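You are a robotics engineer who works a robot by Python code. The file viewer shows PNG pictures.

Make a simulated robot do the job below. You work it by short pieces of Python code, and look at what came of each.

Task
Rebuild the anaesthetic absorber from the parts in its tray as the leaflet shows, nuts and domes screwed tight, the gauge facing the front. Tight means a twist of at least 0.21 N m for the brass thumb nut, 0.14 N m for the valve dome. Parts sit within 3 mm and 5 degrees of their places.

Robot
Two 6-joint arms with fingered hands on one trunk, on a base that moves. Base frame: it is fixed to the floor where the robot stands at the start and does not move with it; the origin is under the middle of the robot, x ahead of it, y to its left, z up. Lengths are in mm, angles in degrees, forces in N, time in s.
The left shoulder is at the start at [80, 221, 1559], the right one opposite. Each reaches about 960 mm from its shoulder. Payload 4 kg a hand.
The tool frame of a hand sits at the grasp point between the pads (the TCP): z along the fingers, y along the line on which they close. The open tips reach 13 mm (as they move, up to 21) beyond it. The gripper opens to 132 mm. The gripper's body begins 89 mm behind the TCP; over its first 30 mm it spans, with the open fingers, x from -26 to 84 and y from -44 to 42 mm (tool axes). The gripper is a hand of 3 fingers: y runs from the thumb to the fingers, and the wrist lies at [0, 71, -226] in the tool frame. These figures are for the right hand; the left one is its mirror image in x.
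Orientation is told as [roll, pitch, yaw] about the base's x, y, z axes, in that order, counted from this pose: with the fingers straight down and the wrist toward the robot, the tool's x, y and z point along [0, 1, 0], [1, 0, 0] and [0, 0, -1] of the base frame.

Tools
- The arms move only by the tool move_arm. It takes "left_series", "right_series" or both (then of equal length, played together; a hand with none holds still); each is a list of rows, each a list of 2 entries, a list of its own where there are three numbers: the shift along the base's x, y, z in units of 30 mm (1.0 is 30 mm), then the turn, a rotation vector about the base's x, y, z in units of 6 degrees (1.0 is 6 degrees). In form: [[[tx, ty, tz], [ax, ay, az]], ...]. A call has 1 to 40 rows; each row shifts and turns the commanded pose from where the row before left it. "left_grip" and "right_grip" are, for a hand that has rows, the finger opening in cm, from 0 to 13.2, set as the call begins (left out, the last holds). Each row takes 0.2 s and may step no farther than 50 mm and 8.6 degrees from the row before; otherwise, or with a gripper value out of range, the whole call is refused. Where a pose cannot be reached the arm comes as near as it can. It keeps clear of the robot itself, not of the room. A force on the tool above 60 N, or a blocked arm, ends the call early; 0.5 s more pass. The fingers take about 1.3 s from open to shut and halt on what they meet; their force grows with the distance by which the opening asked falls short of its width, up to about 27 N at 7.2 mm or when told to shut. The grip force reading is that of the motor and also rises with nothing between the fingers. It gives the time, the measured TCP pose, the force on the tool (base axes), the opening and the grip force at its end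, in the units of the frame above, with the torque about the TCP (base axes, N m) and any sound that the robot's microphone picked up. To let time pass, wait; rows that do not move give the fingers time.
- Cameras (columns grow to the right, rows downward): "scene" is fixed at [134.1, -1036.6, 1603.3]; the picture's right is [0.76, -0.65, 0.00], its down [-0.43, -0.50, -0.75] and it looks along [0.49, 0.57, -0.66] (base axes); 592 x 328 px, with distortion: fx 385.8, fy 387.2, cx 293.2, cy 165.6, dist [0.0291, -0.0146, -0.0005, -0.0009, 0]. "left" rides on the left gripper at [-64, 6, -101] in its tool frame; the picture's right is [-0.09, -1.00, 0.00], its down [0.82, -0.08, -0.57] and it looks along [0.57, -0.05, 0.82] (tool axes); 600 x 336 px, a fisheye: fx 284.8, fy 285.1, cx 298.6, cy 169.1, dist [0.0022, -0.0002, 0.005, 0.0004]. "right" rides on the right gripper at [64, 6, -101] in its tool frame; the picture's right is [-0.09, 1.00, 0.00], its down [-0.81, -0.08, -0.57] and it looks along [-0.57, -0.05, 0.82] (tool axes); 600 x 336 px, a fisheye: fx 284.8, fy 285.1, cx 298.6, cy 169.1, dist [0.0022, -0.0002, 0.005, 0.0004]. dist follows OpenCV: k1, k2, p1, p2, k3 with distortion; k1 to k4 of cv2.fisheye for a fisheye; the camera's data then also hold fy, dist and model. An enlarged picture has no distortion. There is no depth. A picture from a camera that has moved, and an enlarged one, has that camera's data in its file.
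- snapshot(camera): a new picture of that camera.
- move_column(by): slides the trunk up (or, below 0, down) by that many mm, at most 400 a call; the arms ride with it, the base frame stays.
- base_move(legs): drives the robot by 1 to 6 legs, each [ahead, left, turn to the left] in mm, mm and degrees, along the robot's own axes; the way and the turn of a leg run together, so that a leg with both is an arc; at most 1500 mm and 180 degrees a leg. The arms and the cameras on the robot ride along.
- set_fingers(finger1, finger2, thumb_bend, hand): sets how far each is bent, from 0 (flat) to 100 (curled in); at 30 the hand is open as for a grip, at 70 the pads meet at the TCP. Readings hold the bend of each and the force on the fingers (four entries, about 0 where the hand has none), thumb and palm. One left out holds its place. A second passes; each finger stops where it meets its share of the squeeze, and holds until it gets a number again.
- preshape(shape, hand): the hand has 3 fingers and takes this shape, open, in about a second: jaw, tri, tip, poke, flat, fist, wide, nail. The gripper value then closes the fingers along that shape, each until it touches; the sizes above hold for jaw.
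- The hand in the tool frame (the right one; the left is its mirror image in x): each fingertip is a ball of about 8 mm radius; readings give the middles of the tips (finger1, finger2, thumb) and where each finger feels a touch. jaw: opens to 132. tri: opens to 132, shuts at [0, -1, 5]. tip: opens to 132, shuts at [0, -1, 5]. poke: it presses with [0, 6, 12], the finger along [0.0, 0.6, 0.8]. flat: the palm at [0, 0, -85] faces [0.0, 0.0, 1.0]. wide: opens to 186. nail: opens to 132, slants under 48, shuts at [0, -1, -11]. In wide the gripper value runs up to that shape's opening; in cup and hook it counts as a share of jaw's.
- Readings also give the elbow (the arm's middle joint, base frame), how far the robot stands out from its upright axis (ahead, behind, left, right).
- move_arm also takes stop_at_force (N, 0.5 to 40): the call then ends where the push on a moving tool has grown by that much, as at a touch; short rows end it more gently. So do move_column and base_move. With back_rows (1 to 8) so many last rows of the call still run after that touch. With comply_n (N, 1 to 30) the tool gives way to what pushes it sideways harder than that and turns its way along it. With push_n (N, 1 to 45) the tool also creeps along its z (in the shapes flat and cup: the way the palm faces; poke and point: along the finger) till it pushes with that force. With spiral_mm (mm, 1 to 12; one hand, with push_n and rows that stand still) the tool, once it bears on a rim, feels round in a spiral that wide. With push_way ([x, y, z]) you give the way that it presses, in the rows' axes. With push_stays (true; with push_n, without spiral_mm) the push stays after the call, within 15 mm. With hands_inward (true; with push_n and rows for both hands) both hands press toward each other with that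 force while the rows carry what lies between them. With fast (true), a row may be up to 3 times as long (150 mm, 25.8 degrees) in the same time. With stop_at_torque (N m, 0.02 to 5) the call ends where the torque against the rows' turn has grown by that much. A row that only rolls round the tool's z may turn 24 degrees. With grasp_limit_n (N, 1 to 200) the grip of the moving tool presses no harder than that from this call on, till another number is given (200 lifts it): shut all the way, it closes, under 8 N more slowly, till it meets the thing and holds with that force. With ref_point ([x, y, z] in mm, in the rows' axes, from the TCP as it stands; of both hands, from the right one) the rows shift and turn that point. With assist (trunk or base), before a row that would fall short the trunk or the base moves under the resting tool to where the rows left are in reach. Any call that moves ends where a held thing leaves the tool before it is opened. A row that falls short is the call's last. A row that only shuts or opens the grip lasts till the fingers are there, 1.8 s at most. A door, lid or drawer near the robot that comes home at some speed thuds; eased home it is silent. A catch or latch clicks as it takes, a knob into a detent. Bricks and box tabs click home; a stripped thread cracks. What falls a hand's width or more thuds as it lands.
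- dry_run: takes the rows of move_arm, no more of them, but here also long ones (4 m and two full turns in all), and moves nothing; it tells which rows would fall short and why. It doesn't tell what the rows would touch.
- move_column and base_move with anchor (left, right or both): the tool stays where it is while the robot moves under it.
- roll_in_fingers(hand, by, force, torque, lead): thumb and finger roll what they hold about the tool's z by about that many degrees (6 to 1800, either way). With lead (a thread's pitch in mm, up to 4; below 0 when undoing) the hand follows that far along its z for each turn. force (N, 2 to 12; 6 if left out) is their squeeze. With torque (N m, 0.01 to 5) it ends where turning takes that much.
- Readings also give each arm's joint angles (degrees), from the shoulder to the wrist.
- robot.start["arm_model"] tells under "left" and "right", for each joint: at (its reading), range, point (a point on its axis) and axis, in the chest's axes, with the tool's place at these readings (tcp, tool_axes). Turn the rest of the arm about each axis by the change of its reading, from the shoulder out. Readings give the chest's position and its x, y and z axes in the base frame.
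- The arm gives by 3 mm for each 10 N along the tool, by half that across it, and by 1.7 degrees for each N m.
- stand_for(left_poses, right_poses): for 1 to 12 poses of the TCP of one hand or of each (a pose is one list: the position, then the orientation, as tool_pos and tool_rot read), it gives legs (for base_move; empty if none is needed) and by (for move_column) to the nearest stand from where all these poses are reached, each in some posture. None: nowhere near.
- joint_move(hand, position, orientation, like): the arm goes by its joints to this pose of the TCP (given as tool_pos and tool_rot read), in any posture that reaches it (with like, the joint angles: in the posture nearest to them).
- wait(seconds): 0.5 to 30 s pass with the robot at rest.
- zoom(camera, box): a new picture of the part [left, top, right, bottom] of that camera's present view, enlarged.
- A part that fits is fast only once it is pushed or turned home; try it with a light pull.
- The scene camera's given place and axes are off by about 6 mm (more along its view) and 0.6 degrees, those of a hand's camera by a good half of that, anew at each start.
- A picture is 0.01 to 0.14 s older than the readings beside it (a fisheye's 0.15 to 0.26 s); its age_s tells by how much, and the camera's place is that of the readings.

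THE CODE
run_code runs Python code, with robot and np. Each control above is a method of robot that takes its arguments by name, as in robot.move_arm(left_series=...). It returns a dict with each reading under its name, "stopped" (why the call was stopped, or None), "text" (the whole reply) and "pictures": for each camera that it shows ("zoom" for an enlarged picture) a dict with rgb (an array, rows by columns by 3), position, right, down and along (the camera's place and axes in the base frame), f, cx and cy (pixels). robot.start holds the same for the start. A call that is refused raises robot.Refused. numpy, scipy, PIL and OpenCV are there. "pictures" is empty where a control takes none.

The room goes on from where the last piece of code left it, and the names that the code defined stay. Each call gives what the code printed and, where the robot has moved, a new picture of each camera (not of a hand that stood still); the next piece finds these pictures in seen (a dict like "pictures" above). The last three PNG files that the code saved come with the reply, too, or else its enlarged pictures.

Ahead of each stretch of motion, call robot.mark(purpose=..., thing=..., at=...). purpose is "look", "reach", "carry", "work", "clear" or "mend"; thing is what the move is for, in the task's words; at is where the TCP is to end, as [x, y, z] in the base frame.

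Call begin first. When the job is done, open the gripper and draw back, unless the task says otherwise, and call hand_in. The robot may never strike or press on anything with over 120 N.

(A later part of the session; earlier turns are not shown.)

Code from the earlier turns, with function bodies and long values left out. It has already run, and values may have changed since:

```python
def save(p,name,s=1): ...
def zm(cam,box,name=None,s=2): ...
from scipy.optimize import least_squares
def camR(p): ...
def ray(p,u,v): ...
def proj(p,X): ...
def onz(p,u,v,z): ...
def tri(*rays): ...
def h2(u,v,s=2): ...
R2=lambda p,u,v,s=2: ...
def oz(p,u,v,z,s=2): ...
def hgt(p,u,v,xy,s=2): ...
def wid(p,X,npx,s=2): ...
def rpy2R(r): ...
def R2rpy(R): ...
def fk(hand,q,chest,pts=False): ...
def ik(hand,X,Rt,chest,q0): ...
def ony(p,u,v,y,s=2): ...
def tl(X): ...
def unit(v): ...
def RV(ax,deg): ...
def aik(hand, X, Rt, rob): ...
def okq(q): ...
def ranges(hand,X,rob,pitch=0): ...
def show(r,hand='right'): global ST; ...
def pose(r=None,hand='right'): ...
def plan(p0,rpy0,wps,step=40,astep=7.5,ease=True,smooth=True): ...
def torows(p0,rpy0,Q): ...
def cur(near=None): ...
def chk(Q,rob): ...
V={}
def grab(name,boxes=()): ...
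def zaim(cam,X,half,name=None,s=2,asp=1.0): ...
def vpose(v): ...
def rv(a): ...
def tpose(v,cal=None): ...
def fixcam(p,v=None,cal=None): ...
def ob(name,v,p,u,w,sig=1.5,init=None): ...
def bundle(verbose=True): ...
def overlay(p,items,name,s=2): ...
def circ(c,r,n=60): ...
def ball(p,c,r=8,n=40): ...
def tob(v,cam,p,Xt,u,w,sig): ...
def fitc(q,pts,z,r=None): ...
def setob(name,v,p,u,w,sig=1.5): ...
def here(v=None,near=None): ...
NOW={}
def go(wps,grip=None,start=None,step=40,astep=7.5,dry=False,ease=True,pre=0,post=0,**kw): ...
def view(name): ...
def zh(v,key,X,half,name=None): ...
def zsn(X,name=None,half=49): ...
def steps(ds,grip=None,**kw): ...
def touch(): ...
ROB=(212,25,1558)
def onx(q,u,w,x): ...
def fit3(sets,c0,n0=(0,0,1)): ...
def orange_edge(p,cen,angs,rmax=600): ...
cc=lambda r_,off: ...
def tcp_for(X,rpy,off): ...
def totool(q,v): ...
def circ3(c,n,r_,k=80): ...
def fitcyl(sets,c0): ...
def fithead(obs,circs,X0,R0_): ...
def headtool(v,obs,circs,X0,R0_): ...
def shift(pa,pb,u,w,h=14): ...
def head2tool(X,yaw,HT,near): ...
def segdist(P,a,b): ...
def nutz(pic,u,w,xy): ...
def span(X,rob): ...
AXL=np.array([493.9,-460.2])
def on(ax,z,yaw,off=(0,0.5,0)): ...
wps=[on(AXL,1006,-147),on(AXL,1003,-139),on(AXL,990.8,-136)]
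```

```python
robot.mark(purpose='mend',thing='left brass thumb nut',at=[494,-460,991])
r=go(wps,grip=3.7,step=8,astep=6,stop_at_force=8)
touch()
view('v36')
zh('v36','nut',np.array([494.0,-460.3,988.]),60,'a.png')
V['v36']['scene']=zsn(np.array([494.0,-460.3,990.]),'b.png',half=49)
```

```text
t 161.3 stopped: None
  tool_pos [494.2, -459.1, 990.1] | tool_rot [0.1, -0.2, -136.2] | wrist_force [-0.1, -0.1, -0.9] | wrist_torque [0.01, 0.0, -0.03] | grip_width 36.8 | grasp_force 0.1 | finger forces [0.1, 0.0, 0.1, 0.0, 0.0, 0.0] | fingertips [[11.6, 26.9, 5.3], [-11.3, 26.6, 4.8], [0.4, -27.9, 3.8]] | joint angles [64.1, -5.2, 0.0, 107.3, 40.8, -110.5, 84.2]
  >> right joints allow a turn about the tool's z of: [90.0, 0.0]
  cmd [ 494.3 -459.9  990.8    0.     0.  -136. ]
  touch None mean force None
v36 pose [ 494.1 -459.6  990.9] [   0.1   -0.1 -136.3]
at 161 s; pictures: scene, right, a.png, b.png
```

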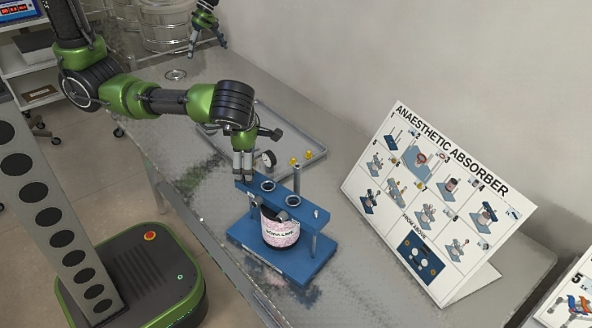

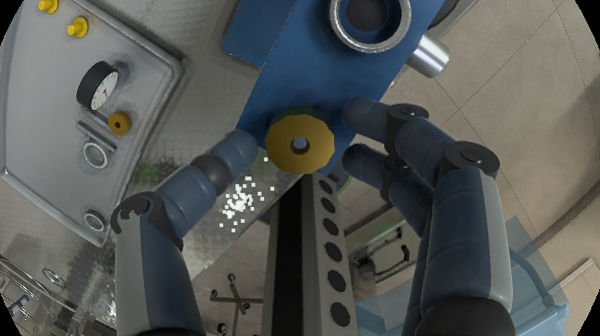

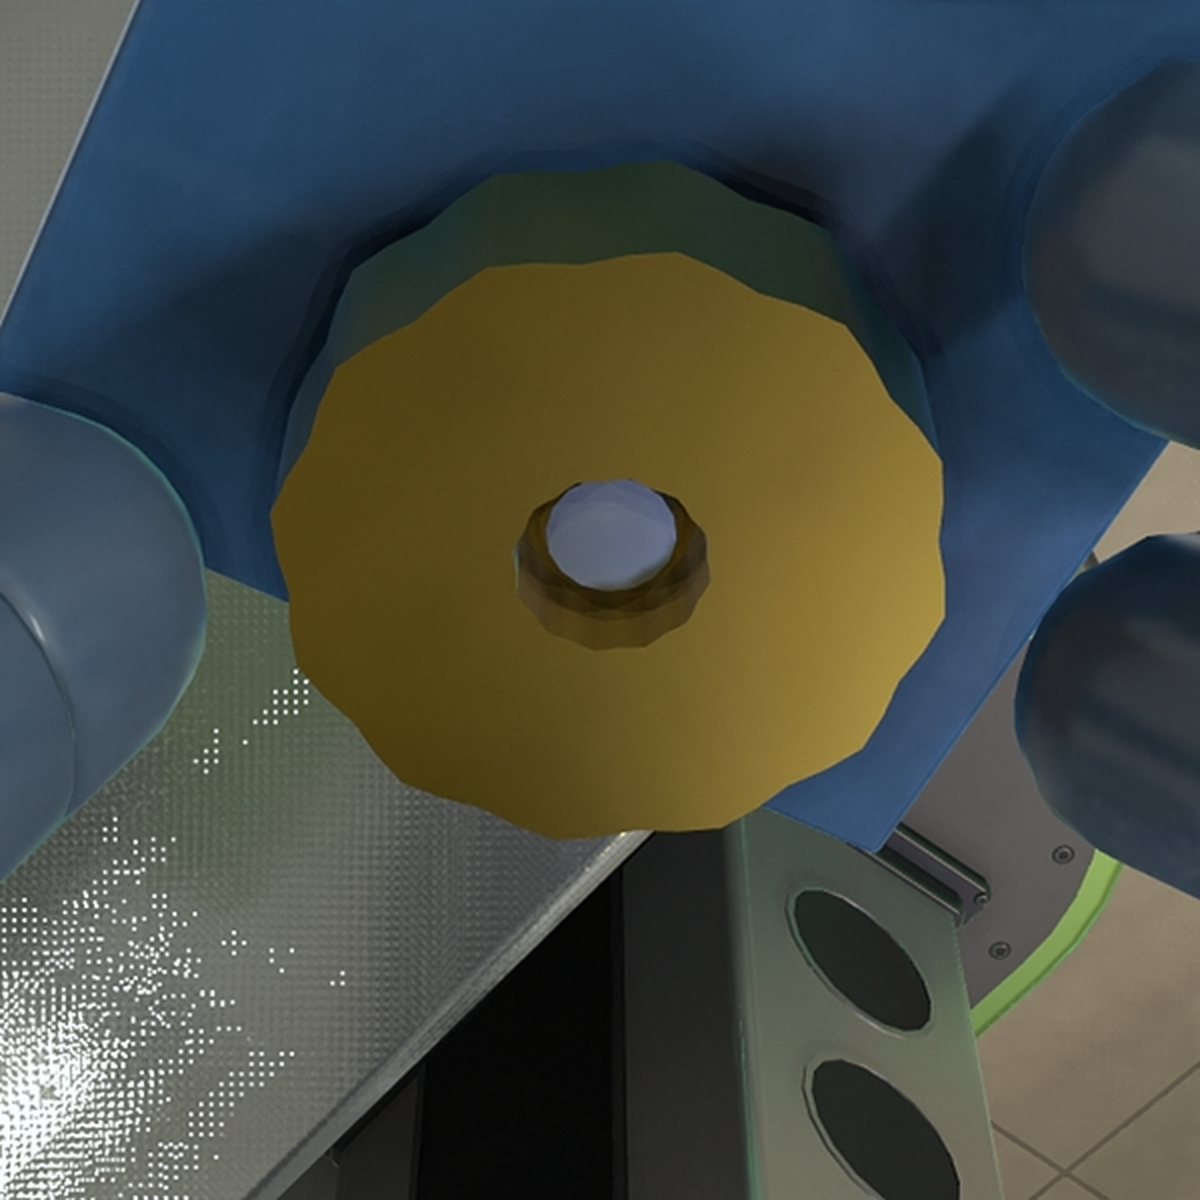

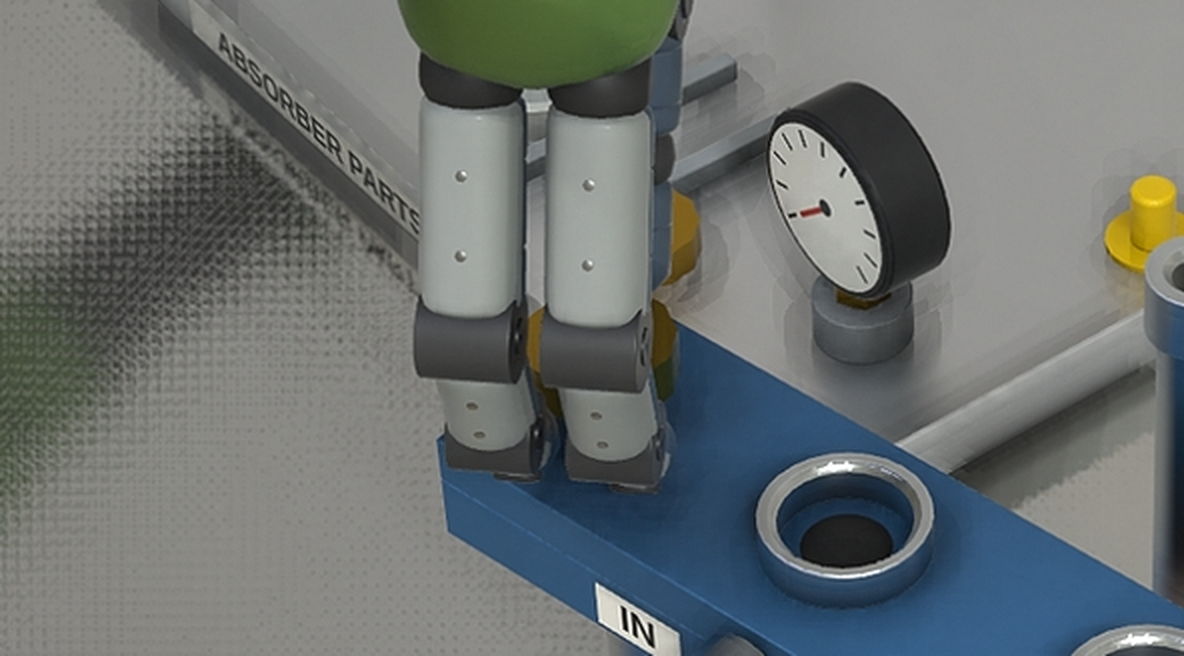

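```python
q=fixcam(V['v36']['z']['nut'],'tool')
vs=[(272,517),(337,365),(486,267),(678,252),(846,324),(942,462),(944,616),(862,748),(724,828),(560,838),(402,780),(295,662)]
for z in [-2,-1,0,1,2]: print(z,fitc(q,vs,z))
print('bot',[ (z,fitc(q,[(353,268),(492,174),(673,160),(830,230),(920,360)],z)) for z in (8,10,12)])
import cv2
def nutfit(pic,fr='tool',R0=None,z0=0):
    im=pic['rgb'].astype(int); m=((im[...,0]-im[...,2]>25)&(im[...,0]-im[...,1]>6)&(im[...,2]<0.62*im[...,0])).astype(np.uint8)
    m=cv2.morphologyEx(m,cv2.MORPH_OPEN,np.ones((3,3),np.uint8))
    cs,_=cv2.findContours(m,cv2.RETR_EXTERNAL,cv2.CHAIN_APPROX_NONE); c=max(cs,key=cv2.contourArea)[:,0,:].astype(float)
    q=fixcam(pic,fr); P=np.array([onz(q,u,v,z0) for u,v in c])[:,:2]
    s=least_squares(lambda x:np.linalg.norm(P-x[:2],axis=1)-x[2],np.r_[P.mean(0),14],loss='soft_l1',f_scale=0.5)
    d=P-s.x[:2]; a=np.arctan2(d[:,1],d[:,0]); rr=np.linalg.norm(d,axis=1)-s.x[2]; rr=np.clip(rr,-.6,.6)
    ph=np.degrees(np.angle(np.sum(rr*np.exp(12j*a))))/12
    out=dict(c=s.x[:2].round(2),r=round(s.x[2],3),phase=round(ph,1),rms=round(float(np.sqrt(np.mean(s.fun**2))),2))
    if R0:
        o=q['position']; k=R0/s.x[2]; C=o+(np.r_[s.x[:2],z0]-o)*k; out['C']=C.round(2)
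    return out
print(nutfit(V['v36']['z']['nut']))
```

```text
-2 (array([ 2.9,  0.3, -2. ]), np.float64(14.75), 0.11, array([612.1, 565.6]))
-1 (array([ 2.3,  0.3, -1. ]), np.float64(14.9), 0.12, array([612.1, 565.6]))
0 (array([1.7, 0.2, 0. ]), np.float64(15.04), 0.12, array([612.1, 565.6]))
1 (array([1.1, 0.2, 1. ]), np.float64(15.19), 0.12, array([612.1, 565.6]))
2 (array([0.6, 0.1, 2. ]), np.float64(15.33), 0.12, array([612.1, 565.6]))
bot [(8, (array([2.6, 0.2, 8. ]), np.float64(14.89), 0.02, array([609.8, 461.5]))), (10, (array([ 1.5,  0.2, 10. ]), np.float64(15.16), 0.02, array([609.8, 461.5]))), (12, (array([ 0.5,  0.1, 12. ]), np.float64(15.42), 0.02, array([609.8, 461.5])))]
{'c': array([1.7, 0.2]), 'r': np.float64(14.595), 'phase': np.float64(-14.6), 'rms': 0.22}
at 161 s; pictures: none, as the robot has not moved
```

```python
def fwd(ang,n,tq=0.2,lim=14,dz=0,pre=1):
    ds=[[0,0,0,0,0,0]]*pre+[[0,0,dz/n,0,0,-ang/n]]*n
    return steps(ds,grip=0,stop_at_torque=tq,grasp_limit_n=lim)
robot.mark(purpose='work',thing='left brass thumb nut',at=[494,-460,990])
r=fwd(84,7,0.2,14)
touch(); print(r['text'])
view('v37')
zh('v37','nut',np.array([494.0,-460.3,988.]),60,'a.png')
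V['v37']['scene']=zsn(np.array([494.0,-460.3,990.]),'b.png',half=49)
print(nutfit(V['v37']['z']['nut']))
```

```text
t 164.3 stopped: None
  tool_pos [495.4, -460.2, 989.7] | tool_rot [-0.1, -0.1, 140.2] | wrist_force [1.2, 2.2, 0.2] | wrist_torque [-0.01, 0.01, 0.01] | grip_width 20.8 | grasp_force 14.0 | finger forces [6.8, 8.0, 0.0, 0.0, 12.8, 0.0] | fingertips [[11.3, 16.8, 5.1], [-11.8, 17.1, 5.0], [-0.1, -19.1, 4.5]] | joint angles [56.0, -17.8, 0.0, 118.5, 11.7, -62.3, 162.2]
  >> right joints allow a turn about the tool's z of: [0.0, -90.0]
  touch [[7.0, 13.5, 5.0], [-7.7, 12.5, 4.1], [0.7, -12.9, 4.7]] mean force None
t: 164.3
left_tool_pos: [808.7, 247.1, 942.1]
left_tool_rot: [0.1, 0.0, 0.0]
left_wrist_force: [1.0, 0.5, -0.1]
left_wrist_torque: [0.05, -0.03, 0.01]
left_grip_width: 131.7
left_grasp_force: 0.0
left_shape: jaw
left_bend: [30.0, 30.0, 30.0]
left_finger forces: [0.0, 0.1, 0.0, 0.0, 0.0, 0.0]
left_fingertips: [[-11.5, 74.1, 5.4], [12.3, 73.8, 4.9], [-0.1, -75.7, 4.2]]
left_joint angles: [0.0, 39.4, 0.0, 35.7, 0.0, -115.2, 0.0]
left_elbow: [558.0, 247.6, 1294.7]
right_tool_pos: [495.4, -460.2, 989.7]
right_tool_rot: [-0.1, -0.1, 140.2]
right_wrist_force: [1.2, 2.2, 0.2]
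right_wrist_torque: [-0.01, 0.01, 0.01]
right_grip_width: 20.8
right_grasp_force: 14.0
right_shape: tip
right_bend: [64.0, 65.0, 63.0]
right_finger forces: [6.8, 8.0, 0.0, 0.0, 12.8, 0.0]
right_fingertips: [[11.3, 16.8, 5.1], [-11.8, 17.1, 5.0], [-0.1, -19.1, 4.5]]
right_touch: [[7.0, 13.5, 5.0], [-7.7, 12.5, 4.1], [0.7, -12.9, 4.7]]
right_joint angles: [56.0, -17.8, 0.0, 118.5, 11.7, -62.3, 162.2]
right_elbow: [243.6, -132.2, 1191.0]
right joints allow a turn about the tool's z of: [0.0, -90.0]
trunk travel left (down, up): [-812.0, 28.0]
robot x, y, heading: [210.3, 24.8, 0.3]
stands out: [726.0, 290.0, 292.0, 556.0]
chest position: [212.8, 23.2, 1558.8]
chest axes: [[1.0, 0.0015, -0.0025], [-0.0015, 1.0, 0.0003], [0.0025, -0.0003, 1.0]]
v37 pose [ 494.3 -460.2  990.3] [ -0.1  -0.1 140.2]
{'c': array([0.2, 1.2]), 'r': np.float64(14.622), 'phase': np.float64(14.3), 'rms': 0.97}
at 164 s; pictures: scene, right, a.png, b.png
```

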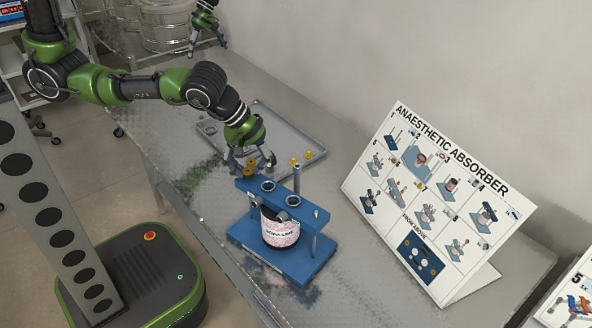

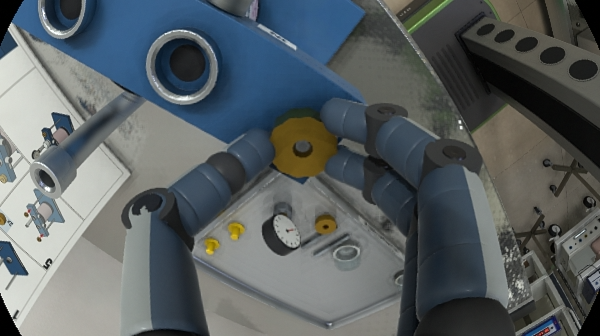

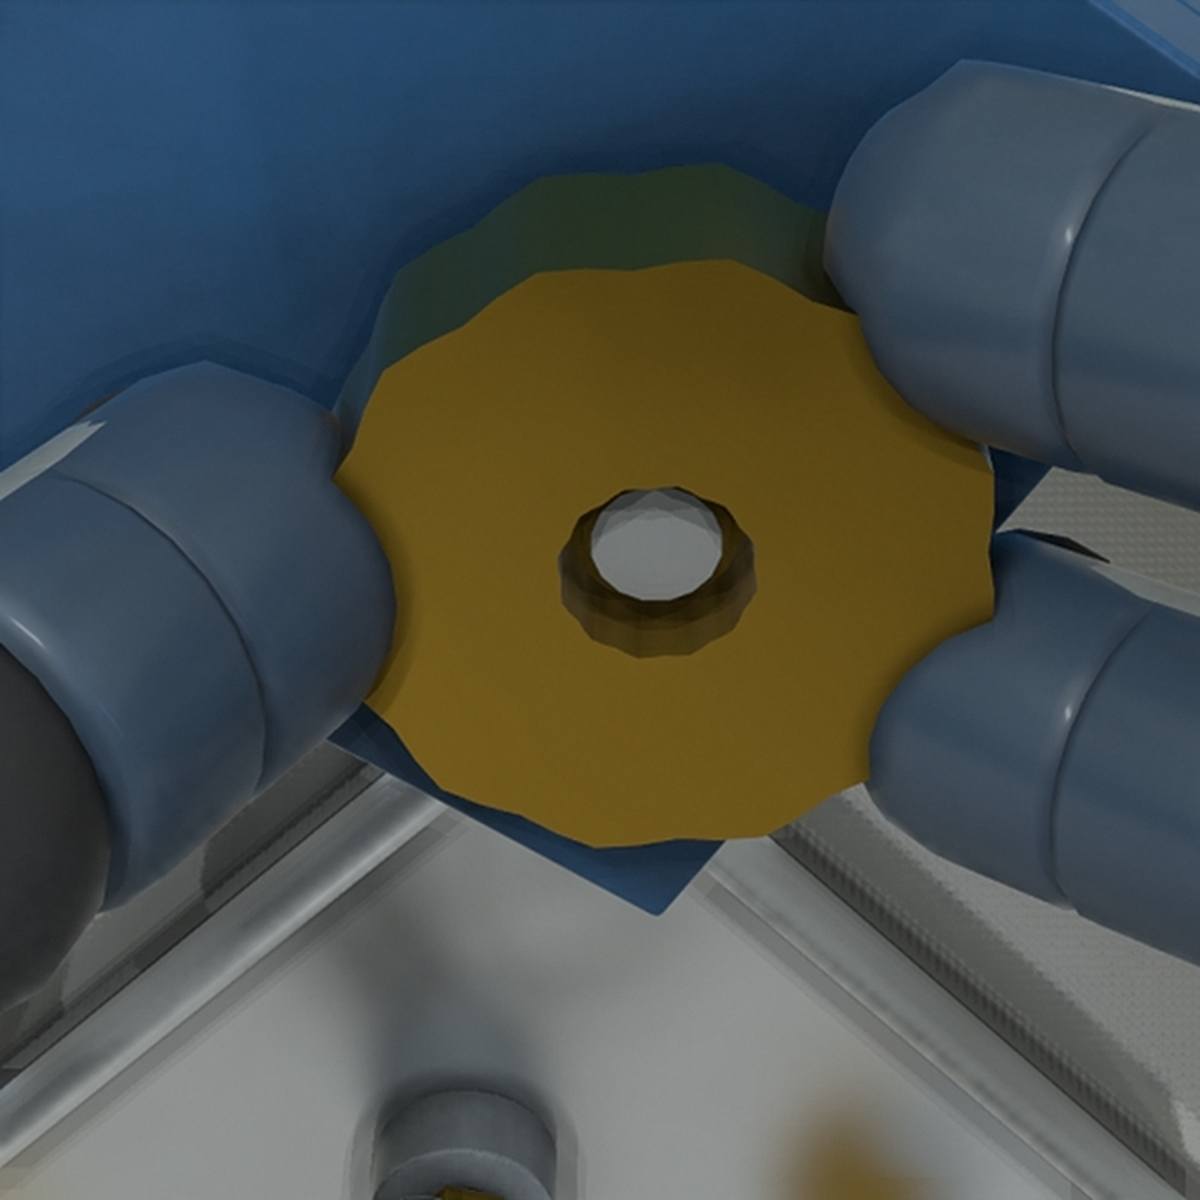

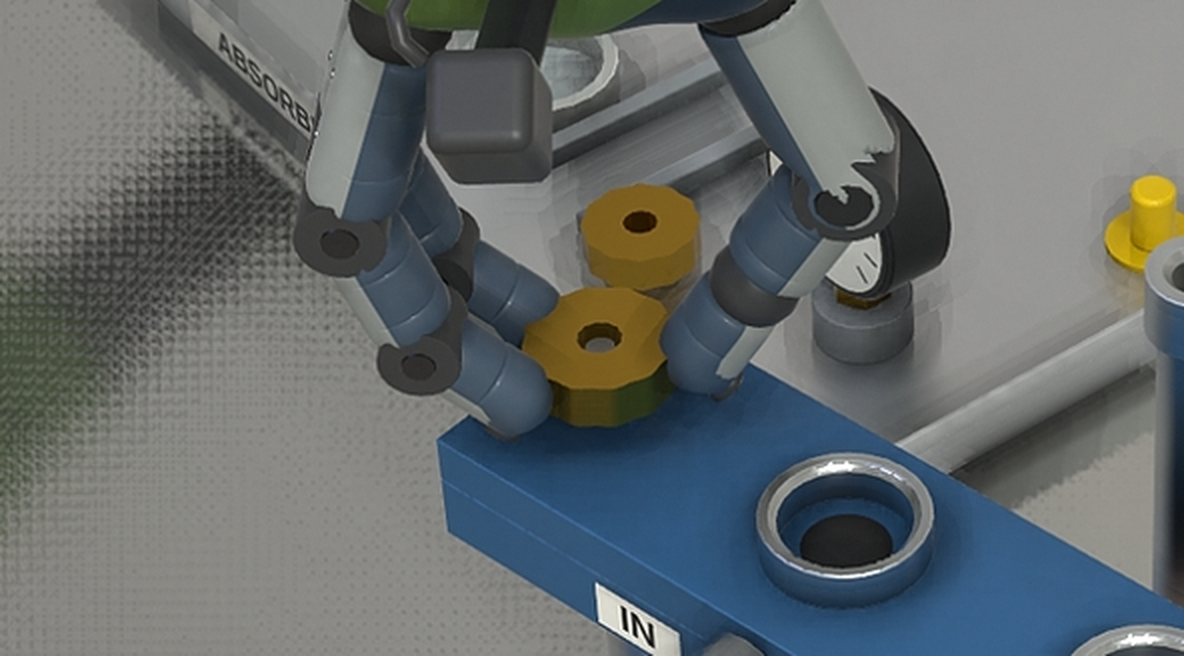

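```python
def back(ang,n=4,g=3.4,dz=0):
    try: return steps([[0,0,0,0,0,0]]+[[0,0,dz/n,0,0,ang/n]]*n,grip=g)
    except robot.Refused as e:
        print('refused',e); return steps([[0,0,0,0,0,0]]+[[0,0,0,0,0,ang/n]]*n+[[0,0,dz,0,0,0]],grip=g)
for i in range(3):
    back(84,4,3.4,-0.5 if i==0 else -0.35)
    r=fwd(84,6,0.2,14)
    if r['stopped']: break
touch()
view('v38')
zh('v38','nut',np.array([494.0,-460.3,988.]),60,'a.png')
V['v38']['scene']=zsn(np.array([494.0,-460.3,990.]),'b.png',half=49)
print(nutfit(V['v38']['z']['nut']))
```

```text
t 166.7 stopped: None
  tool_pos [495.8, -460.4, 989.8] | tool_rot [0.2, 0.1, -135.8] | wrist_force [0.1, 0.3, -0.7] | wrist_torque [-0.01, -0.04, 0.03] | grip_width 34.1 | grasp_force 0.1 | finger forces [0.0, 0.1, 0.0, 0.1, 0.1, 0.0] | fingertips [[11.0, 24.3, 5.6], [-11.2, 25.5, 5.3], [0.6, -26.4, 4.2]] | joint angles [64.2, -5.0, 0.0, 107.1, 40.9, -110.6, 83.7]
  >> right joints allow a turn about the tool's z of: [90.0, 0.0]
t 169.1 stopped: None
  tool_pos [493.7, -461.1, 988.6] | tool_rot [0.1, -0.1, 139.9] | wrist_force [-3.3, -2.1, 0.9] | wrist_torque [0.03, 0.01, 0.01] | grip_width 23.8 | grasp_force 14.0 | finger forces [7.5, 6.7, 0.0, 0.0, 11.0, 0.0] | fingertips [[11.3, 15.7, 5.6], [-11.7, 17.1, 5.0], [0.0, -20.8, 2.7]] | joint angles [55.9, -18.0, 0.0, 118.5, 11.3, -62.0, 162.3]
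  >> right joints allow a turn about the tool's z of: [0.0, -90.0]
t 171.3 stopped: None
  tool_pos [496.5, -460.1, 989.9] | tool_rot [-0.1, 0.1, -136.0] | wrist_force [0.2, -0.5, -0.1] | wrist_torque [0.01, -0.03, -0.01] | grip_width 34.0 | grasp_force 0.0 | finger forces [0.1, 0.0, 0.0, 0.0, 0.0, 0.1] | fingertips [[11.7, 24.9, 4.7], [-11.6, 25.5, 5.1], [0.3, -25.6, 4.4]] | joint angles [64.1, -5.0, 0.0, 107.0, 40.9, -110.5, 83.8]
  >> right joints allow a turn about the tool's z of: [90.0, 0.0]
t 173.7 stopped: None
  tool_pos [493.1, -461.0, 989.6] | tool_rot [-0.1, 0.0, 139.9] | wrist_force [-3.2, -1.8, 0.5] | wrist_torque [0.04, 0.06, 0.01] | grip_width 21.4 | grasp_force 14.3 | finger forces [6.1, 7.3, 0.0, 0.1, 11.0, 0.1] | fingertips [[12.6, 14.9, 4.4], [-12.1, 17.9, 4.7], [0.1, -19.6, 3.2]] | joint angles [56.1, -18.0, 0.0, 118.3, 11.6, -61.9, 162.2]
  >> right joints allow a turn about the tool's z of: [0.0, -90.0]
t 176.6 stopped: None
  tool_pos [494.6, -459.7, 989.1] | tool_rot [0.2, 0.0, -136.1] | wrist_force [0.1, 0.7, 0.0] | wrist_torque [0.0, -0.02, 0.02] | grip_width 35.1 | grasp_force 0.0 | finger forces [0.1, 0.1, 0.0, 0.0, 0.0, 0.0] | fingertips [[12.1, 25.0, 5.1], [-11.5, 25.6, 4.8], [-0.3, -26.4, 4.2]] | joint angles [64.3, -5.1, 0.0, 107.0, 40.9, -110.6, 83.7]
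  >> right joints allow a turn about the tool's z of: [90.0, 0.0]
t 179.5 stopped: None
  tool_pos [496.1, -460.3, 988.3] | tool_rot [0.0, -0.1, 140.1] | wrist_force [-2.5, 1.2, -1.6] | wrist_torque [0.02, 0.07, 0.03] | grip_width 20.5 | grasp_force 13.5 | finger forces [6.8, 5.9, 0.0, 0.0, 8.3, 0.0] | fingertips [[11.5, 15.9, 4.5], [-12.3, 17.0, 4.8], [0.6, -19.9, 4.5]] | joint angles [55.7, -17.9, 0.0, 118.3, 11.4, -62.0, 162.5]
  >> right joints allow a turn about the tool's z of: [0.0, -90.0]
  touch [[8.5, 12.6, 5.2], [-6.7, 13.5, 5.9], [-0.2, -13.6, 3.9]] mean force None
v38 pose [ 494.7 -460.7  988.6] [ -0.   -0.  140.1]
{'c': array([0.4, 0.9]), 'r': np.float64(14.682), 'phase': np.float64(9.2), 'rms': 0.83}
at 179 s; pictures: scene, a.png, b.png
```

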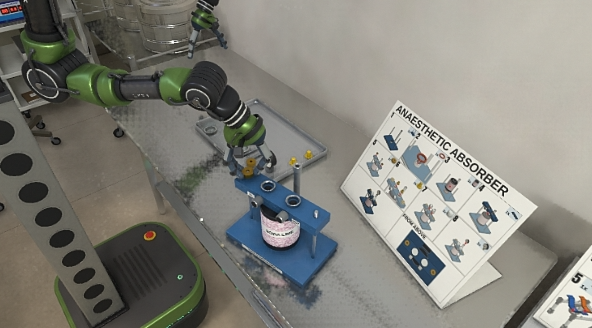

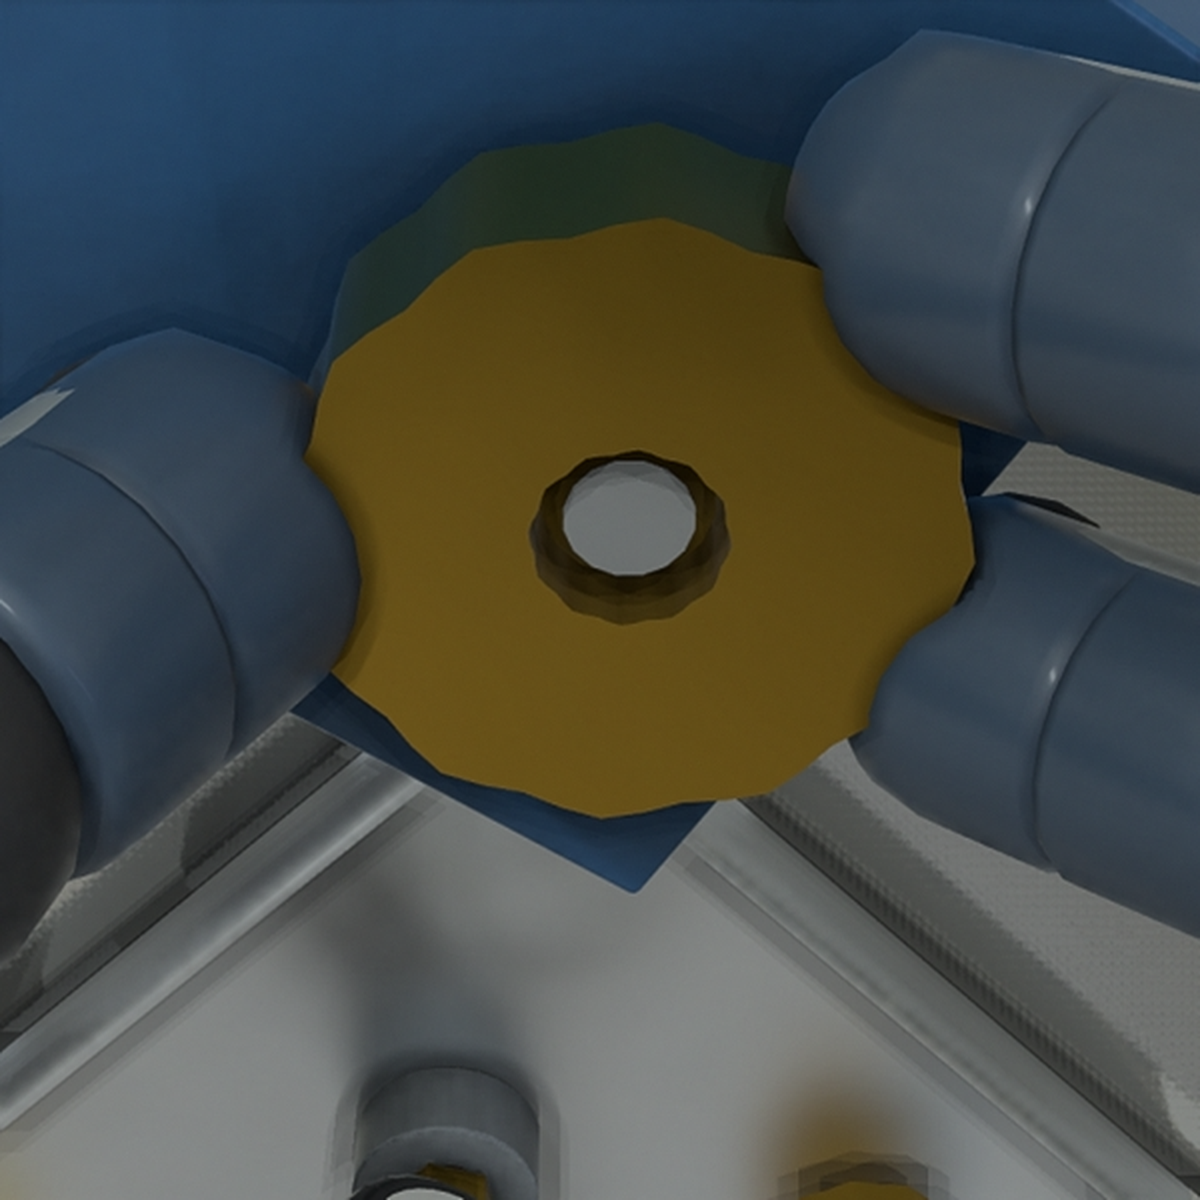

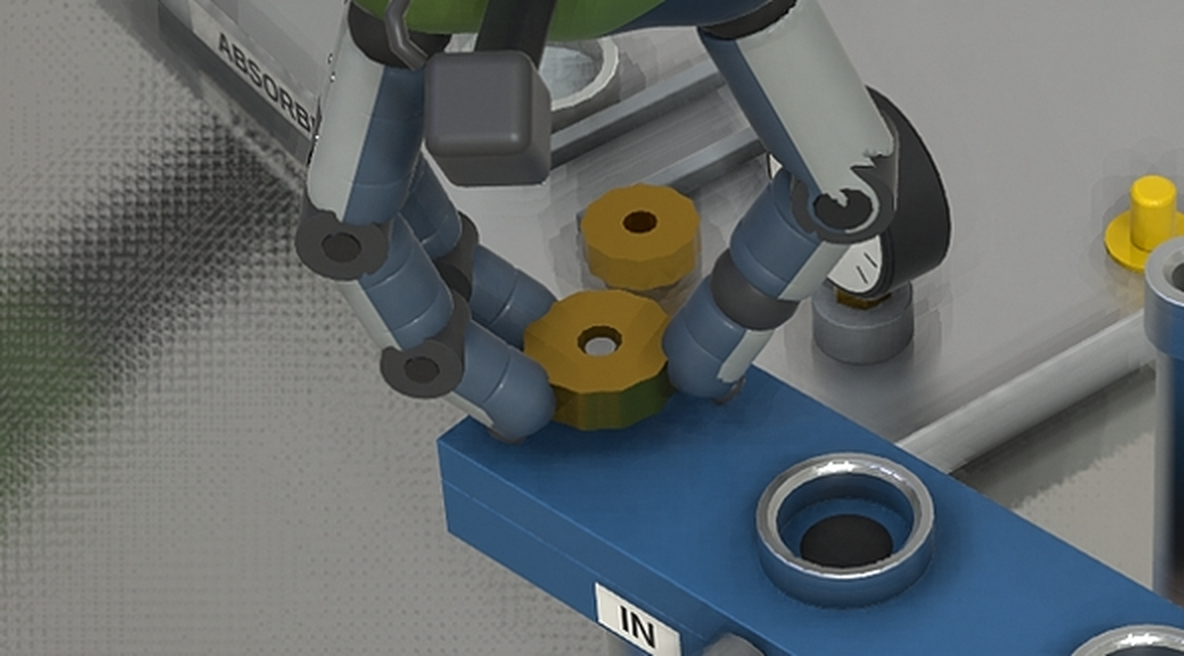

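```python
def back(ang,n=4,g=3.4,d=(0,0,0)):
    d=np.array(d,float)
    try: return steps([[0,0,0,0,0,0]]+[list(d/n)+[0,0,ang/n]]*n,grip=g)
    except robot.Refused as e:
        print('refused',e); return steps([[0,0,0,0,0,0]]+[[0,0,0,0,0,ang/n]]*n+[list(d)+[0,0,0]],grip=g)
for i in range(5):
    back(84,4,3.4,(-0.4,0.35,-0.15) if i<2 else (0,0,-0.2))
    r=fwd(84,6,0.2,14)
    if r['stopped']: break
touch()
view('v39')
zh('v39','nut',np.array([494.0,-460.3,988.]),60,'a.png')
V['v39']['scene']=zsn(np.array([494.0,-460.3,990.]),'b.png',half=49)
print(nutfit(V['v39']['z']['nut']))
```

```text
t 182.0 stopped: None
  tool_pos [493.6, -458.4, 987.8] | tool_rot [0.0, 0.1, -136.0] | wrist_force [0.2, 0.2, 0.9] | wrist_torque [0.02, 0.0, -0.02] | grip_width 35.0 | grasp_force 0.0 | finger forces [0.1, 0.0, 0.0, 0.0, 0.0, 0.0] | fingertips [[12.7, 25.5, 4.9], [-12.3, 24.7, 5.3], [0.0, -27.0, 4.1]] | joint angles [64.2, -5.1, 0.0, 107.0, 40.9, -110.7, 83.8]
  >> right joints allow a turn about the tool's z of: [90.0, 0.0]
t 184.6 stopped: None
  tool_pos [495.0, -459.6, 989.6] | tool_rot [0.1, -0.1, 139.8] | wrist_force [0.1, 1.2, 0.2] | wrist_torque [0.05, 0.02, -0.01] | grip_width 21.7 | grasp_force 9.8 | finger forces [5.5, 4.7, 0.0, 0.0, 8.2, 0.0] | fingertips [[12.5, 18.1, 5.1], [-11.6, 16.1, 4.8], [-0.4, -20.8, 4.1]] | joint angles [55.6, -18.0, 0.0, 118.3, 11.2, -61.7, 162.9]
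  >> right joints allow a turn about the tool's z of: [0.0, -90.0]
t 187.1 stopped: None
  tool_pos [494.6, -459.6, 989.6] | tool_rot [0.1, 0.0, -136.1] | wrist_force [-0.6, 0.0, 0.0] | wrist_torque [0.02, -0.03, -0.03] | grip_width 33.9 | grasp_force 0.1 | finger forces [0.0, 0.2, 0.1, 0.0, 0.1, 0.1] | fingertips [[11.8, 24.9, 6.3], [-12.4, 24.5, 6.0], [0.1, -27.1, 3.7]] | joint angles [64.2, -5.3, 0.0, 107.1, 40.8, -110.4, 83.8]
  >> right joints allow a turn about the tool's z of: [90.0, 0.0]
t 190.0 stopped: None
  tool_pos [493.2, -458.8, 988.4] | tool_rot [0.4, -0.1, 140.0] | wrist_force [1.6, 0.1, 0.2] | wrist_torque [0.03, 0.05, 0.04] | grip_width 21.5 | grasp_force 13.9 | finger forces [6.6, 5.8, 0.1, 0.1, 13.4, 0.0] | fingertips [[11.6, 16.1, 4.7], [-12.3, 16.3, 4.8], [-0.7, -20.9, 3.9]] | joint angles [55.6, -18.1, 0.0, 118.5, 11.1, -61.9, 162.5]
  >> right joints allow a turn about the tool's z of: [0.0, -90.0]
t 193.2 stopped: None
  tool_pos [493.0, -459.3, 988.6] | tool_rot [0.1, 0.0, -136.3] | wrist_force [0.4, 0.0, 0.3] | wrist_torque [-0.01, -0.02, -0.01] | grip_width 34.2 | grasp_force 0.1 | finger forces [0.0, 0.0, 0.1, 0.0, 0.1, 0.0] | fingertips [[11.8, 25.4, 6.5], [-12.4, 25.3, 5.5], [0.2, -25.4, 4.5]] | joint angles [64.4, -5.4, 0.0, 107.2, 40.9, -110.4, 83.7]
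  >> right joints allow a turn about the tool's z of: [90.0, 0.0]
t 195.6 stopped: None
  tool_pos [493.5, -459.5, 986.8] | tool_rot [-0.1, -0.1, 139.8] | wrist_force [0.7, 1.3, -0.8] | wrist_torque [-0.03, 0.06, 0.0] | grip_width 21.4 | grasp_force 9.6 | finger forces [6.1, 5.6, 0.0, 0.0, 9.0, 0.0] | fingertips [[12.0, 15.5, 5.5], [-11.5, 15.9, 4.6], [0.1, -20.6, 3.9]] | joint angles [56.0, -18.1, 0.0, 118.3, 11.6, -61.8, 162.5]
  >> right joints allow a turn about the tool's z of: [0.0, -90.0]
t 198.3 stopped: None
  tool_pos [492.3, -459.7, 989.4] | tool_rot [-0.1, 0.0, -136.2] | wrist_force [0.3, -0.1, -0.5] | wrist_torque [-0.03, -0.01, -0.01] | grip_width 34.7 | grasp_force 0.1 | finger forces [0.0, 0.0, 0.0, 0.0, 0.0, 0.0] | fingertips [[11.6, 25.0, 5.2], [-11.8, 24.4, 5.3], [-0.4, -25.6, 3.9]] | joint angles [64.3, -5.2, 0.0, 107.0, 40.9, -110.5, 83.8]
  >> right joints allow a turn about the tool's z of: [90.0, 0.0]
t 201.1 stopped: None
  tool_pos [493.9, -459.2, 988.2] | tool_rot [-0.1, -0.1, 139.9] | wrist_force [1.5, 0.7, -0.7] | wrist_torque [0.05, 0.02, 0.05] | grip_width 21.5 | grasp_force 14.1 | finger forces [7.8, 7.5, 0.1, 0.0, 13.2, 0.0] | fingertips [[12.5, 14.6, 5.6], [-11.8, 17.3, 4.1], [0.2, -20.0, 3.4]] | joint angles [56.0, -18.0, 0.0, 118.2, 11.6, -61.8, 162.4]
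  >> right joints allow a turn about the tool's z of: [0.0, -90.0]
t 203.5 stopped: None
  tool_pos [494.7, -460.0, 986.9] | tool_rot [0.3, 0.0, -136.1] | wrist_force [0.1, 0.7, -0.1] | wrist_torque [0.05, 0.0, -0.01] | grip_width 35.3 | grasp_force 0.1 | finger forces [0.0, 0.0, 0.1, 0.0, 0.1, 0.0] | fingertips [[11.9, 25.2, 5.0], [-12.3, 25.3, 5.4], [0.6, -26.3, 3.5]] | joint angles [64.4, -5.4, 0.0, 107.0, 41.0, -110.1, 83.4]
  >> right joints allow a turn about the tool's z of: [90.0, 0.0]
t 205.9 stopped: None
  tool_pos [494.3, -458.3, 986.4] | tool_rot [0.0, 0.2, 140.1] | wrist_force [-0.2, 0.3, -0.4] | wrist_torque [0.02, 0.02, 0.01] | grip_width 22.8 | grasp_force 9.8 | finger forces [5.3, 4.4, 0.0, 0.0, 7.5, 0.1] | fingertips [[12.5, 14.9, 3.9], [-11.4, 15.9, 6.2], [0.2, -21.2, 3.1]] | joint angles [55.8, -18.3, 0.0, 118.4, 11.5, -61.5, 162.4]
  >> right joints allow a turn about the tool's z of: [0.0, -90.0]
  touch [[7.7, 11.3, 4.3], [-7.1, 12.3, 4.7], [-0.6, -14.9, 3.3]] mean force None
v39 pose [ 494.  -459.4  987.4] [ -0.    0.1 140.1]
{'c': array([ 0.9, -0.6]), 'r': np.float64(14.706), 'phase': np.float64(12.3), 'rms': 0.87}
at 206 s; pictures: scene, a.png, b.png
```

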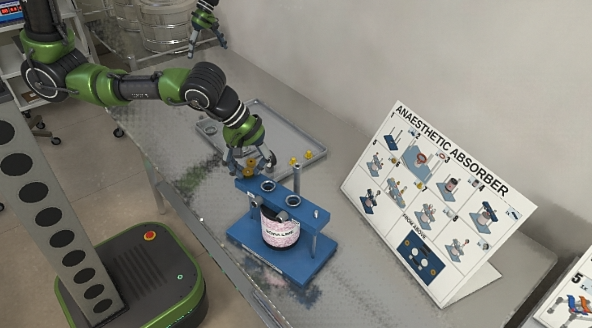

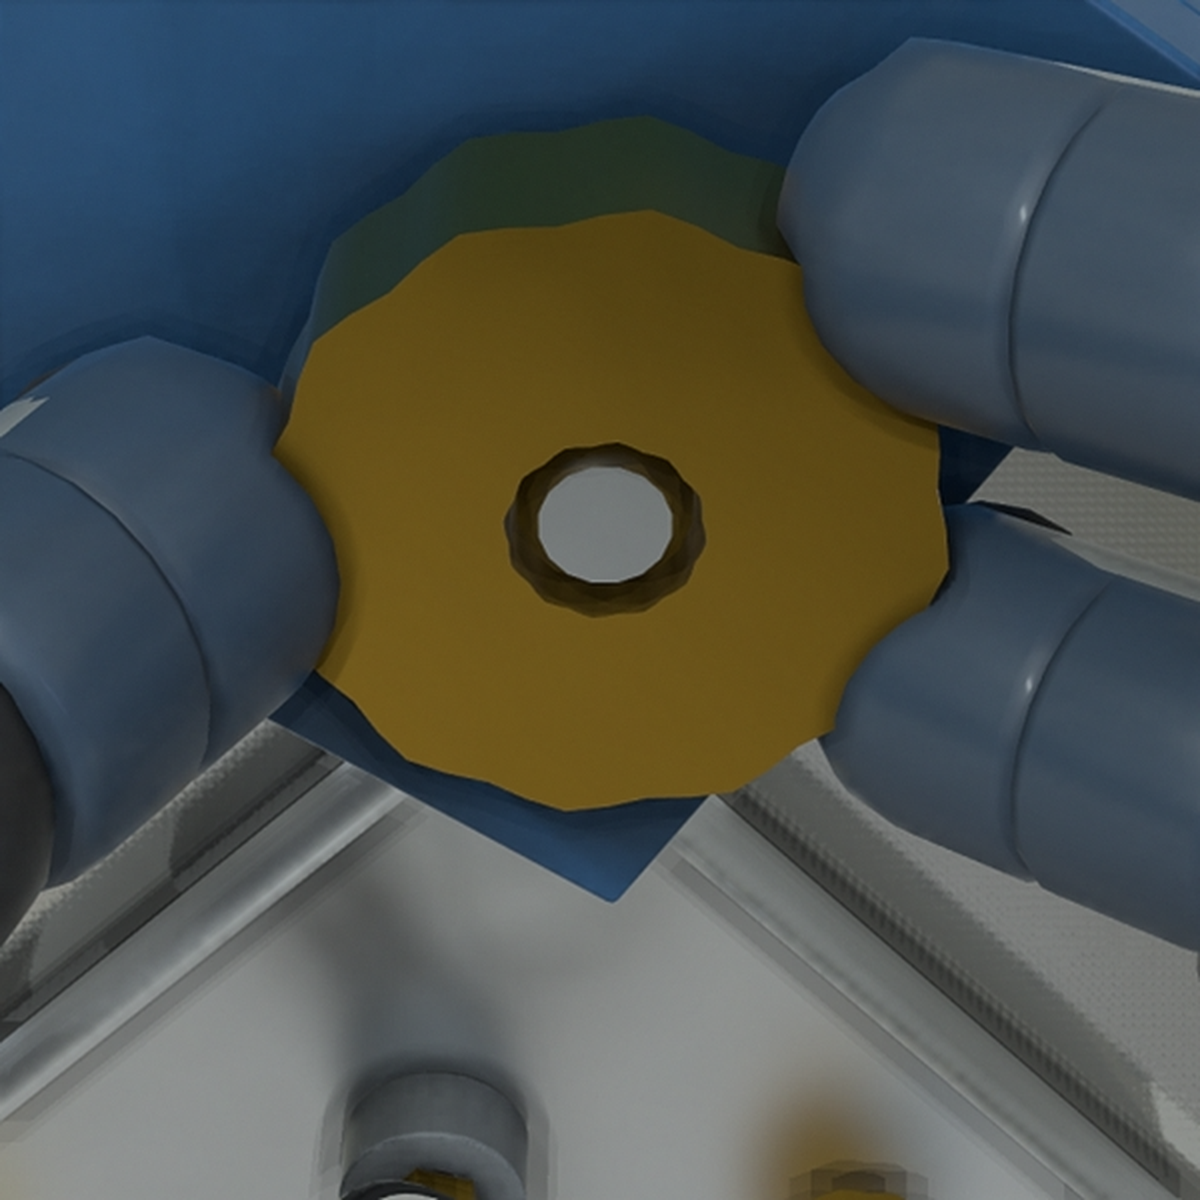

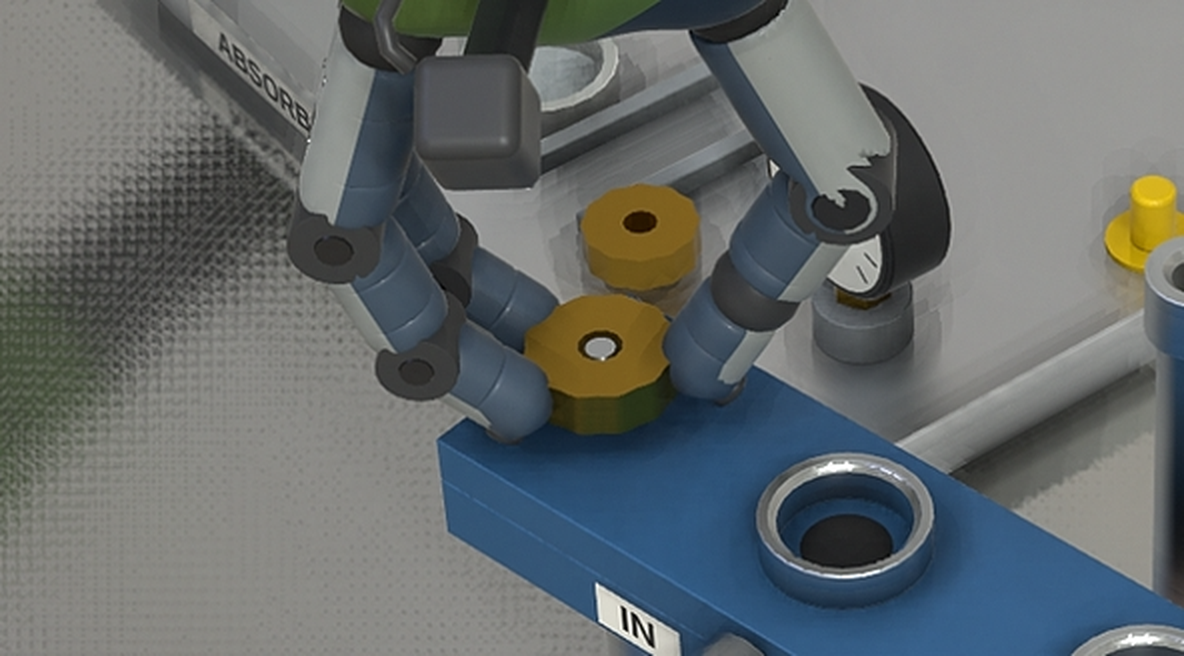

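```python
for i in range(6):
    back(84,4,3.4,(0,-0.5,-0.15) if i<1 else (0,0,-0.1))
    r=fwd(84,7,0.2,14)
    if r['stopped'] or abs(r['right_wrist_torque'][2])>0.1: break
print('strokes',i+1); touch()
view('v40')
zh('v40','nut',np.array([494.0,-460.3,988.]),60,'a.png')
V['v40']['scene']=zsn(np.array([494.0,-460.3,990.]),'b.png',half=49)
print(nutfit(V['v40']['z']['nut']))
```

```text
t 208.1 stopped: None
  tool_pos [492.8, -460.7, 988.1] | tool_rot [0.2, 0.1, -136.2] | wrist_force [0.1, -0.2, -0.2] | wrist_torque [-0.01, -0.01, -0.01] | grip_width 32.8 | grasp_force 0.1 | finger forces [0.0, 0.0, 0.1, 0.0, 0.0, 0.0] | fingertips [[12.5, 24.6, 6.2], [-11.6, 25.0, 5.0], [0.3, -26.1, 5.6]] | joint angles [64.5, -5.2, 0.0, 107.0, 41.0, -110.6, 83.5]
  >> right joints allow a turn about the tool's z of: [90.0, 0.0]
t 210.8 stopped: None
  tool_pos [492.9, -459.9, 988.0] | tool_rot [-0.1, -0.1, 140.0] | wrist_force [2.1, 2.1, -0.2] | wrist_torque [0.03, 0.05, 0.01] | grip_width 20.3 | grasp_force 13.9 | finger forces [6.4, 6.8, 0.0, 0.1, 11.3, 0.1] | fingertips [[11.9, 16.0, 4.4], [-11.0, 16.6, 5.8], [-0.5, -21.4, 3.4]] | joint angles [56.0, -18.1, 0.0, 118.2, 11.6, -61.7, 162.2]
  >> right joints allow a turn about the tool's z of: [0.0, -90.0]
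t 213.2 stopped: None
  tool_pos [493.2, -459.6, 987.8] | tool_rot [0.0, -0.2, -136.0] | wrist_force [-0.3, 0.6, 1.0] | wrist_torque [0.0, -0.01, -0.01] | grip_width 33.7 | grasp_force 0.0 | finger forces [0.1, 0.0, 0.0, 0.0, 0.0, 0.0] | fingertips [[12.3, 25.3, 6.3], [-12.4, 24.3, 4.5], [0.0, -25.4, 3.1]] | joint angles [64.1, -5.3, 0.0, 106.9, 40.6, -110.3, 83.5]
  >> right joints allow a turn about the tool's z of: [90.0, 0.0]
t 215.9 stopped: None
  tool_pos [493.4, -459.4, 988.0] | tool_rot [-0.1, 0.1, 139.7] | wrist_force [2.2, 3.3, 0.0] | wrist_torque [0.03, 0.02, 0.01] | grip_width 20.7 | grasp_force 13.8 | finger forces [6.2, 6.5, 0.0, 0.1, 11.3, 0.0] | fingertips [[11.7, 16.4, 4.4], [-12.8, 15.9, 6.3], [0.2, -21.5, 4.3]] | joint angles [55.8, -18.2, 0.0, 118.2, 11.4, -61.4, 162.6]
  >> right joints allow a turn about the tool's z of: [0.0, -90.0]
t 218.7 stopped: None
  tool_pos [493.3, -459.4, 988.4] | tool_rot [0.3, -0.1, -136.4] | wrist_force [-1.0, 0.0, 0.8] | wrist_torque [-0.03, -0.02, 0.01] | grip_width 33.0 | grasp_force 0.1 | finger forces [0.1, 0.0, 0.0, 0.0, 0.1, 0.0] | fingertips [[12.0, 25.2, 6.4], [-11.7, 25.2, 6.1], [-0.3, -26.3, 3.7]] | joint angles [64.5, -5.4, 0.0, 107.2, 40.8, -110.2, 83.6]
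  >> right joints allow a turn about the tool's z of: [90.0, 0.0]
t 221.5 stopped: None
  tool_pos [490.8, -458.6, 988.1] | tool_rot [-0.1, 0.0, 139.9] | wrist_force [-2.1, 1.2, 0.7] | wrist_torque [0.07, 0.05, 0.02] | grip_width 22.6 | grasp_force 14.2 | finger forces [6.0, 8.5, 0.1, 0.1, 10.6, 0.1] | fingertips [[11.3, 13.6, 5.2], [-12.0, 16.4, 5.7], [-0.3, -22.8, 1.9]] | joint angles [56.1, -18.1, 0.0, 118.3, 11.6, -61.7, 162.3]
  >> right joints allow a turn about the tool's z of: [0.0, -90.0]
t 224.1 stopped: None
  tool_pos [495.7, -459.8, 987.8] | tool_rot [0.0, 0.1, -136.1] | wrist_force [0.1, -0.5, -0.1] | wrist_torque [0.02, 0.0, -0.02] | grip_width 32.1 | grasp_force 0.0 | finger forces [0.0, 0.0, 0.1, 0.0, 0.1, 0.0] | fingertips [[11.6, 25.2, 5.2], [-12.2, 24.4, 5.6], [0.4, -25.7, 5.3]] | joint angles [64.2, -5.1, 0.0, 106.8, 40.8, -110.5, 83.7]
  >> right joints allow a turn about the tool's z of: [90.0, 0.0]
t 226.7 stopped: None
  tool_pos [494.7, -459.7, 987.3] | tool_rot [0.0, 0.1, 140.1] | wrist_force [0.5, 0.5, -0.3] | wrist_torque [0.06, 0.03, 0.0] | grip_width 20.3 | grasp_force 14.1 | finger forces [8.1, 8.2, 0.0, 0.0, 13.3, 0.0] | fingertips [[11.6, 15.0, 4.9], [-11.9, 15.7, 5.2], [0.0, -19.5, 3.9]] | joint angles [56.0, -18.1, 0.0, 118.2, 11.7, -61.6, 162.2]
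  >> right joints allow a turn about the tool's z of: [0.0, -90.0]
t 229.1 stopped: None
  tool_pos [495.1, -460.2, 987.3] | tool_rot [0.1, 0.0, -136.0] | wrist_force [0.5, 0.0, -0.6] | wrist_torque [-0.02, 0.01, 0.02] | grip_width 35.3 | grasp_force 0.1 | finger forces [0.0, 0.0, 0.1, 0.1, 0.0, 0.0] | fingertips [[12.1, 25.0, 5.2], [-11.8, 25.4, 5.9], [-0.2, -25.4, 3.9]] | joint angles [64.2, -5.2, 0.0, 106.9, 40.8, -110.4, 83.6]
  >> right joints allow a turn about the tool's z of: [90.0, 0.0]
t 231.9 stopped: None
  tool_pos [494.9, -459.5, 987.2] | tool_rot [-0.1, 0.2, 139.9] | wrist_force [0.6, 2.8, 1.5] | wrist_torque [-0.01, -0.01, 0.05] | grip_width 22.3 | grasp_force 13.8 | finger forces [5.8, 8.0, 0.0, 0.0, 11.8, 0.0] | fingertips [[11.6, 16.4, 5.3], [-12.4, 15.8, 4.9], [0.0, -20.8, 2.9]] | joint angles [56.2, -18.2, 0.0, 118.3, 11.9, -61.5, 162.1]
  >> right joints allow a turn about the tool's z of: [0.0, -90.0]
t 234.5 stopped: None
  tool_pos [493.5, -460.0, 987.4] | tool_rot [-0.1, -0.1, -136.0] | wrist_force [0.3, 0.4, 0.0] | wrist_torque [-0.01, 0.02, 0.02] | grip_width 33.4 | grasp_force 0.1 | finger forces [0.0, 0.0, 0.0, 0.1, 0.2, 0.1] | fingertips [[12.4, 25.4, 4.6], [-12.7, 24.8, 6.3], [0.5, -26.1, 3.6]] | joint angles [64.4, -5.2, 0.0, 106.7, 40.7, -110.5, 83.5]
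  >> right joints allow a turn about the tool's z of: [90.0, 0.0]
t 237.5 stopped: None
  tool_pos [494.7, -459.1, 987.8] | tool_rot [0.1, -0.1, 139.9] | wrist_force [1.4, 2.5, -0.1] | wrist_torque [0.05, 0.0, 0.04] | grip_width 20.8 | grasp_force 13.8 | finger forces [6.7, 7.2, 0.0, 0.1, 12.5, 0.0] | fingertips [[12.2, 16.9, 4.9], [-12.1, 14.6, 5.6], [-0.2, -20.9, 4.3]] | joint angles [55.9, -18.1, 0.0, 118.2, 11.4, -61.6, 162.5]
  >> right joints allow a turn about the tool's z of: [0.0, -90.0]
strokes 6
  touch [[9.1, 12.8, 5.0], [-9.2, 10.8, 5.1], [1.1, -15.2, 4.5]] mean force None
v40 pose [ 493.6 -459.8  987.6] [  0.1  -0.1 139.9]
{'c': array([ 1.3, -0.1]), 'r': np.float64(14.526), 'phase': np.float64(8.5), 'rms': 1.0}
at 237 s; pictures: scene, a.png, b.png
```

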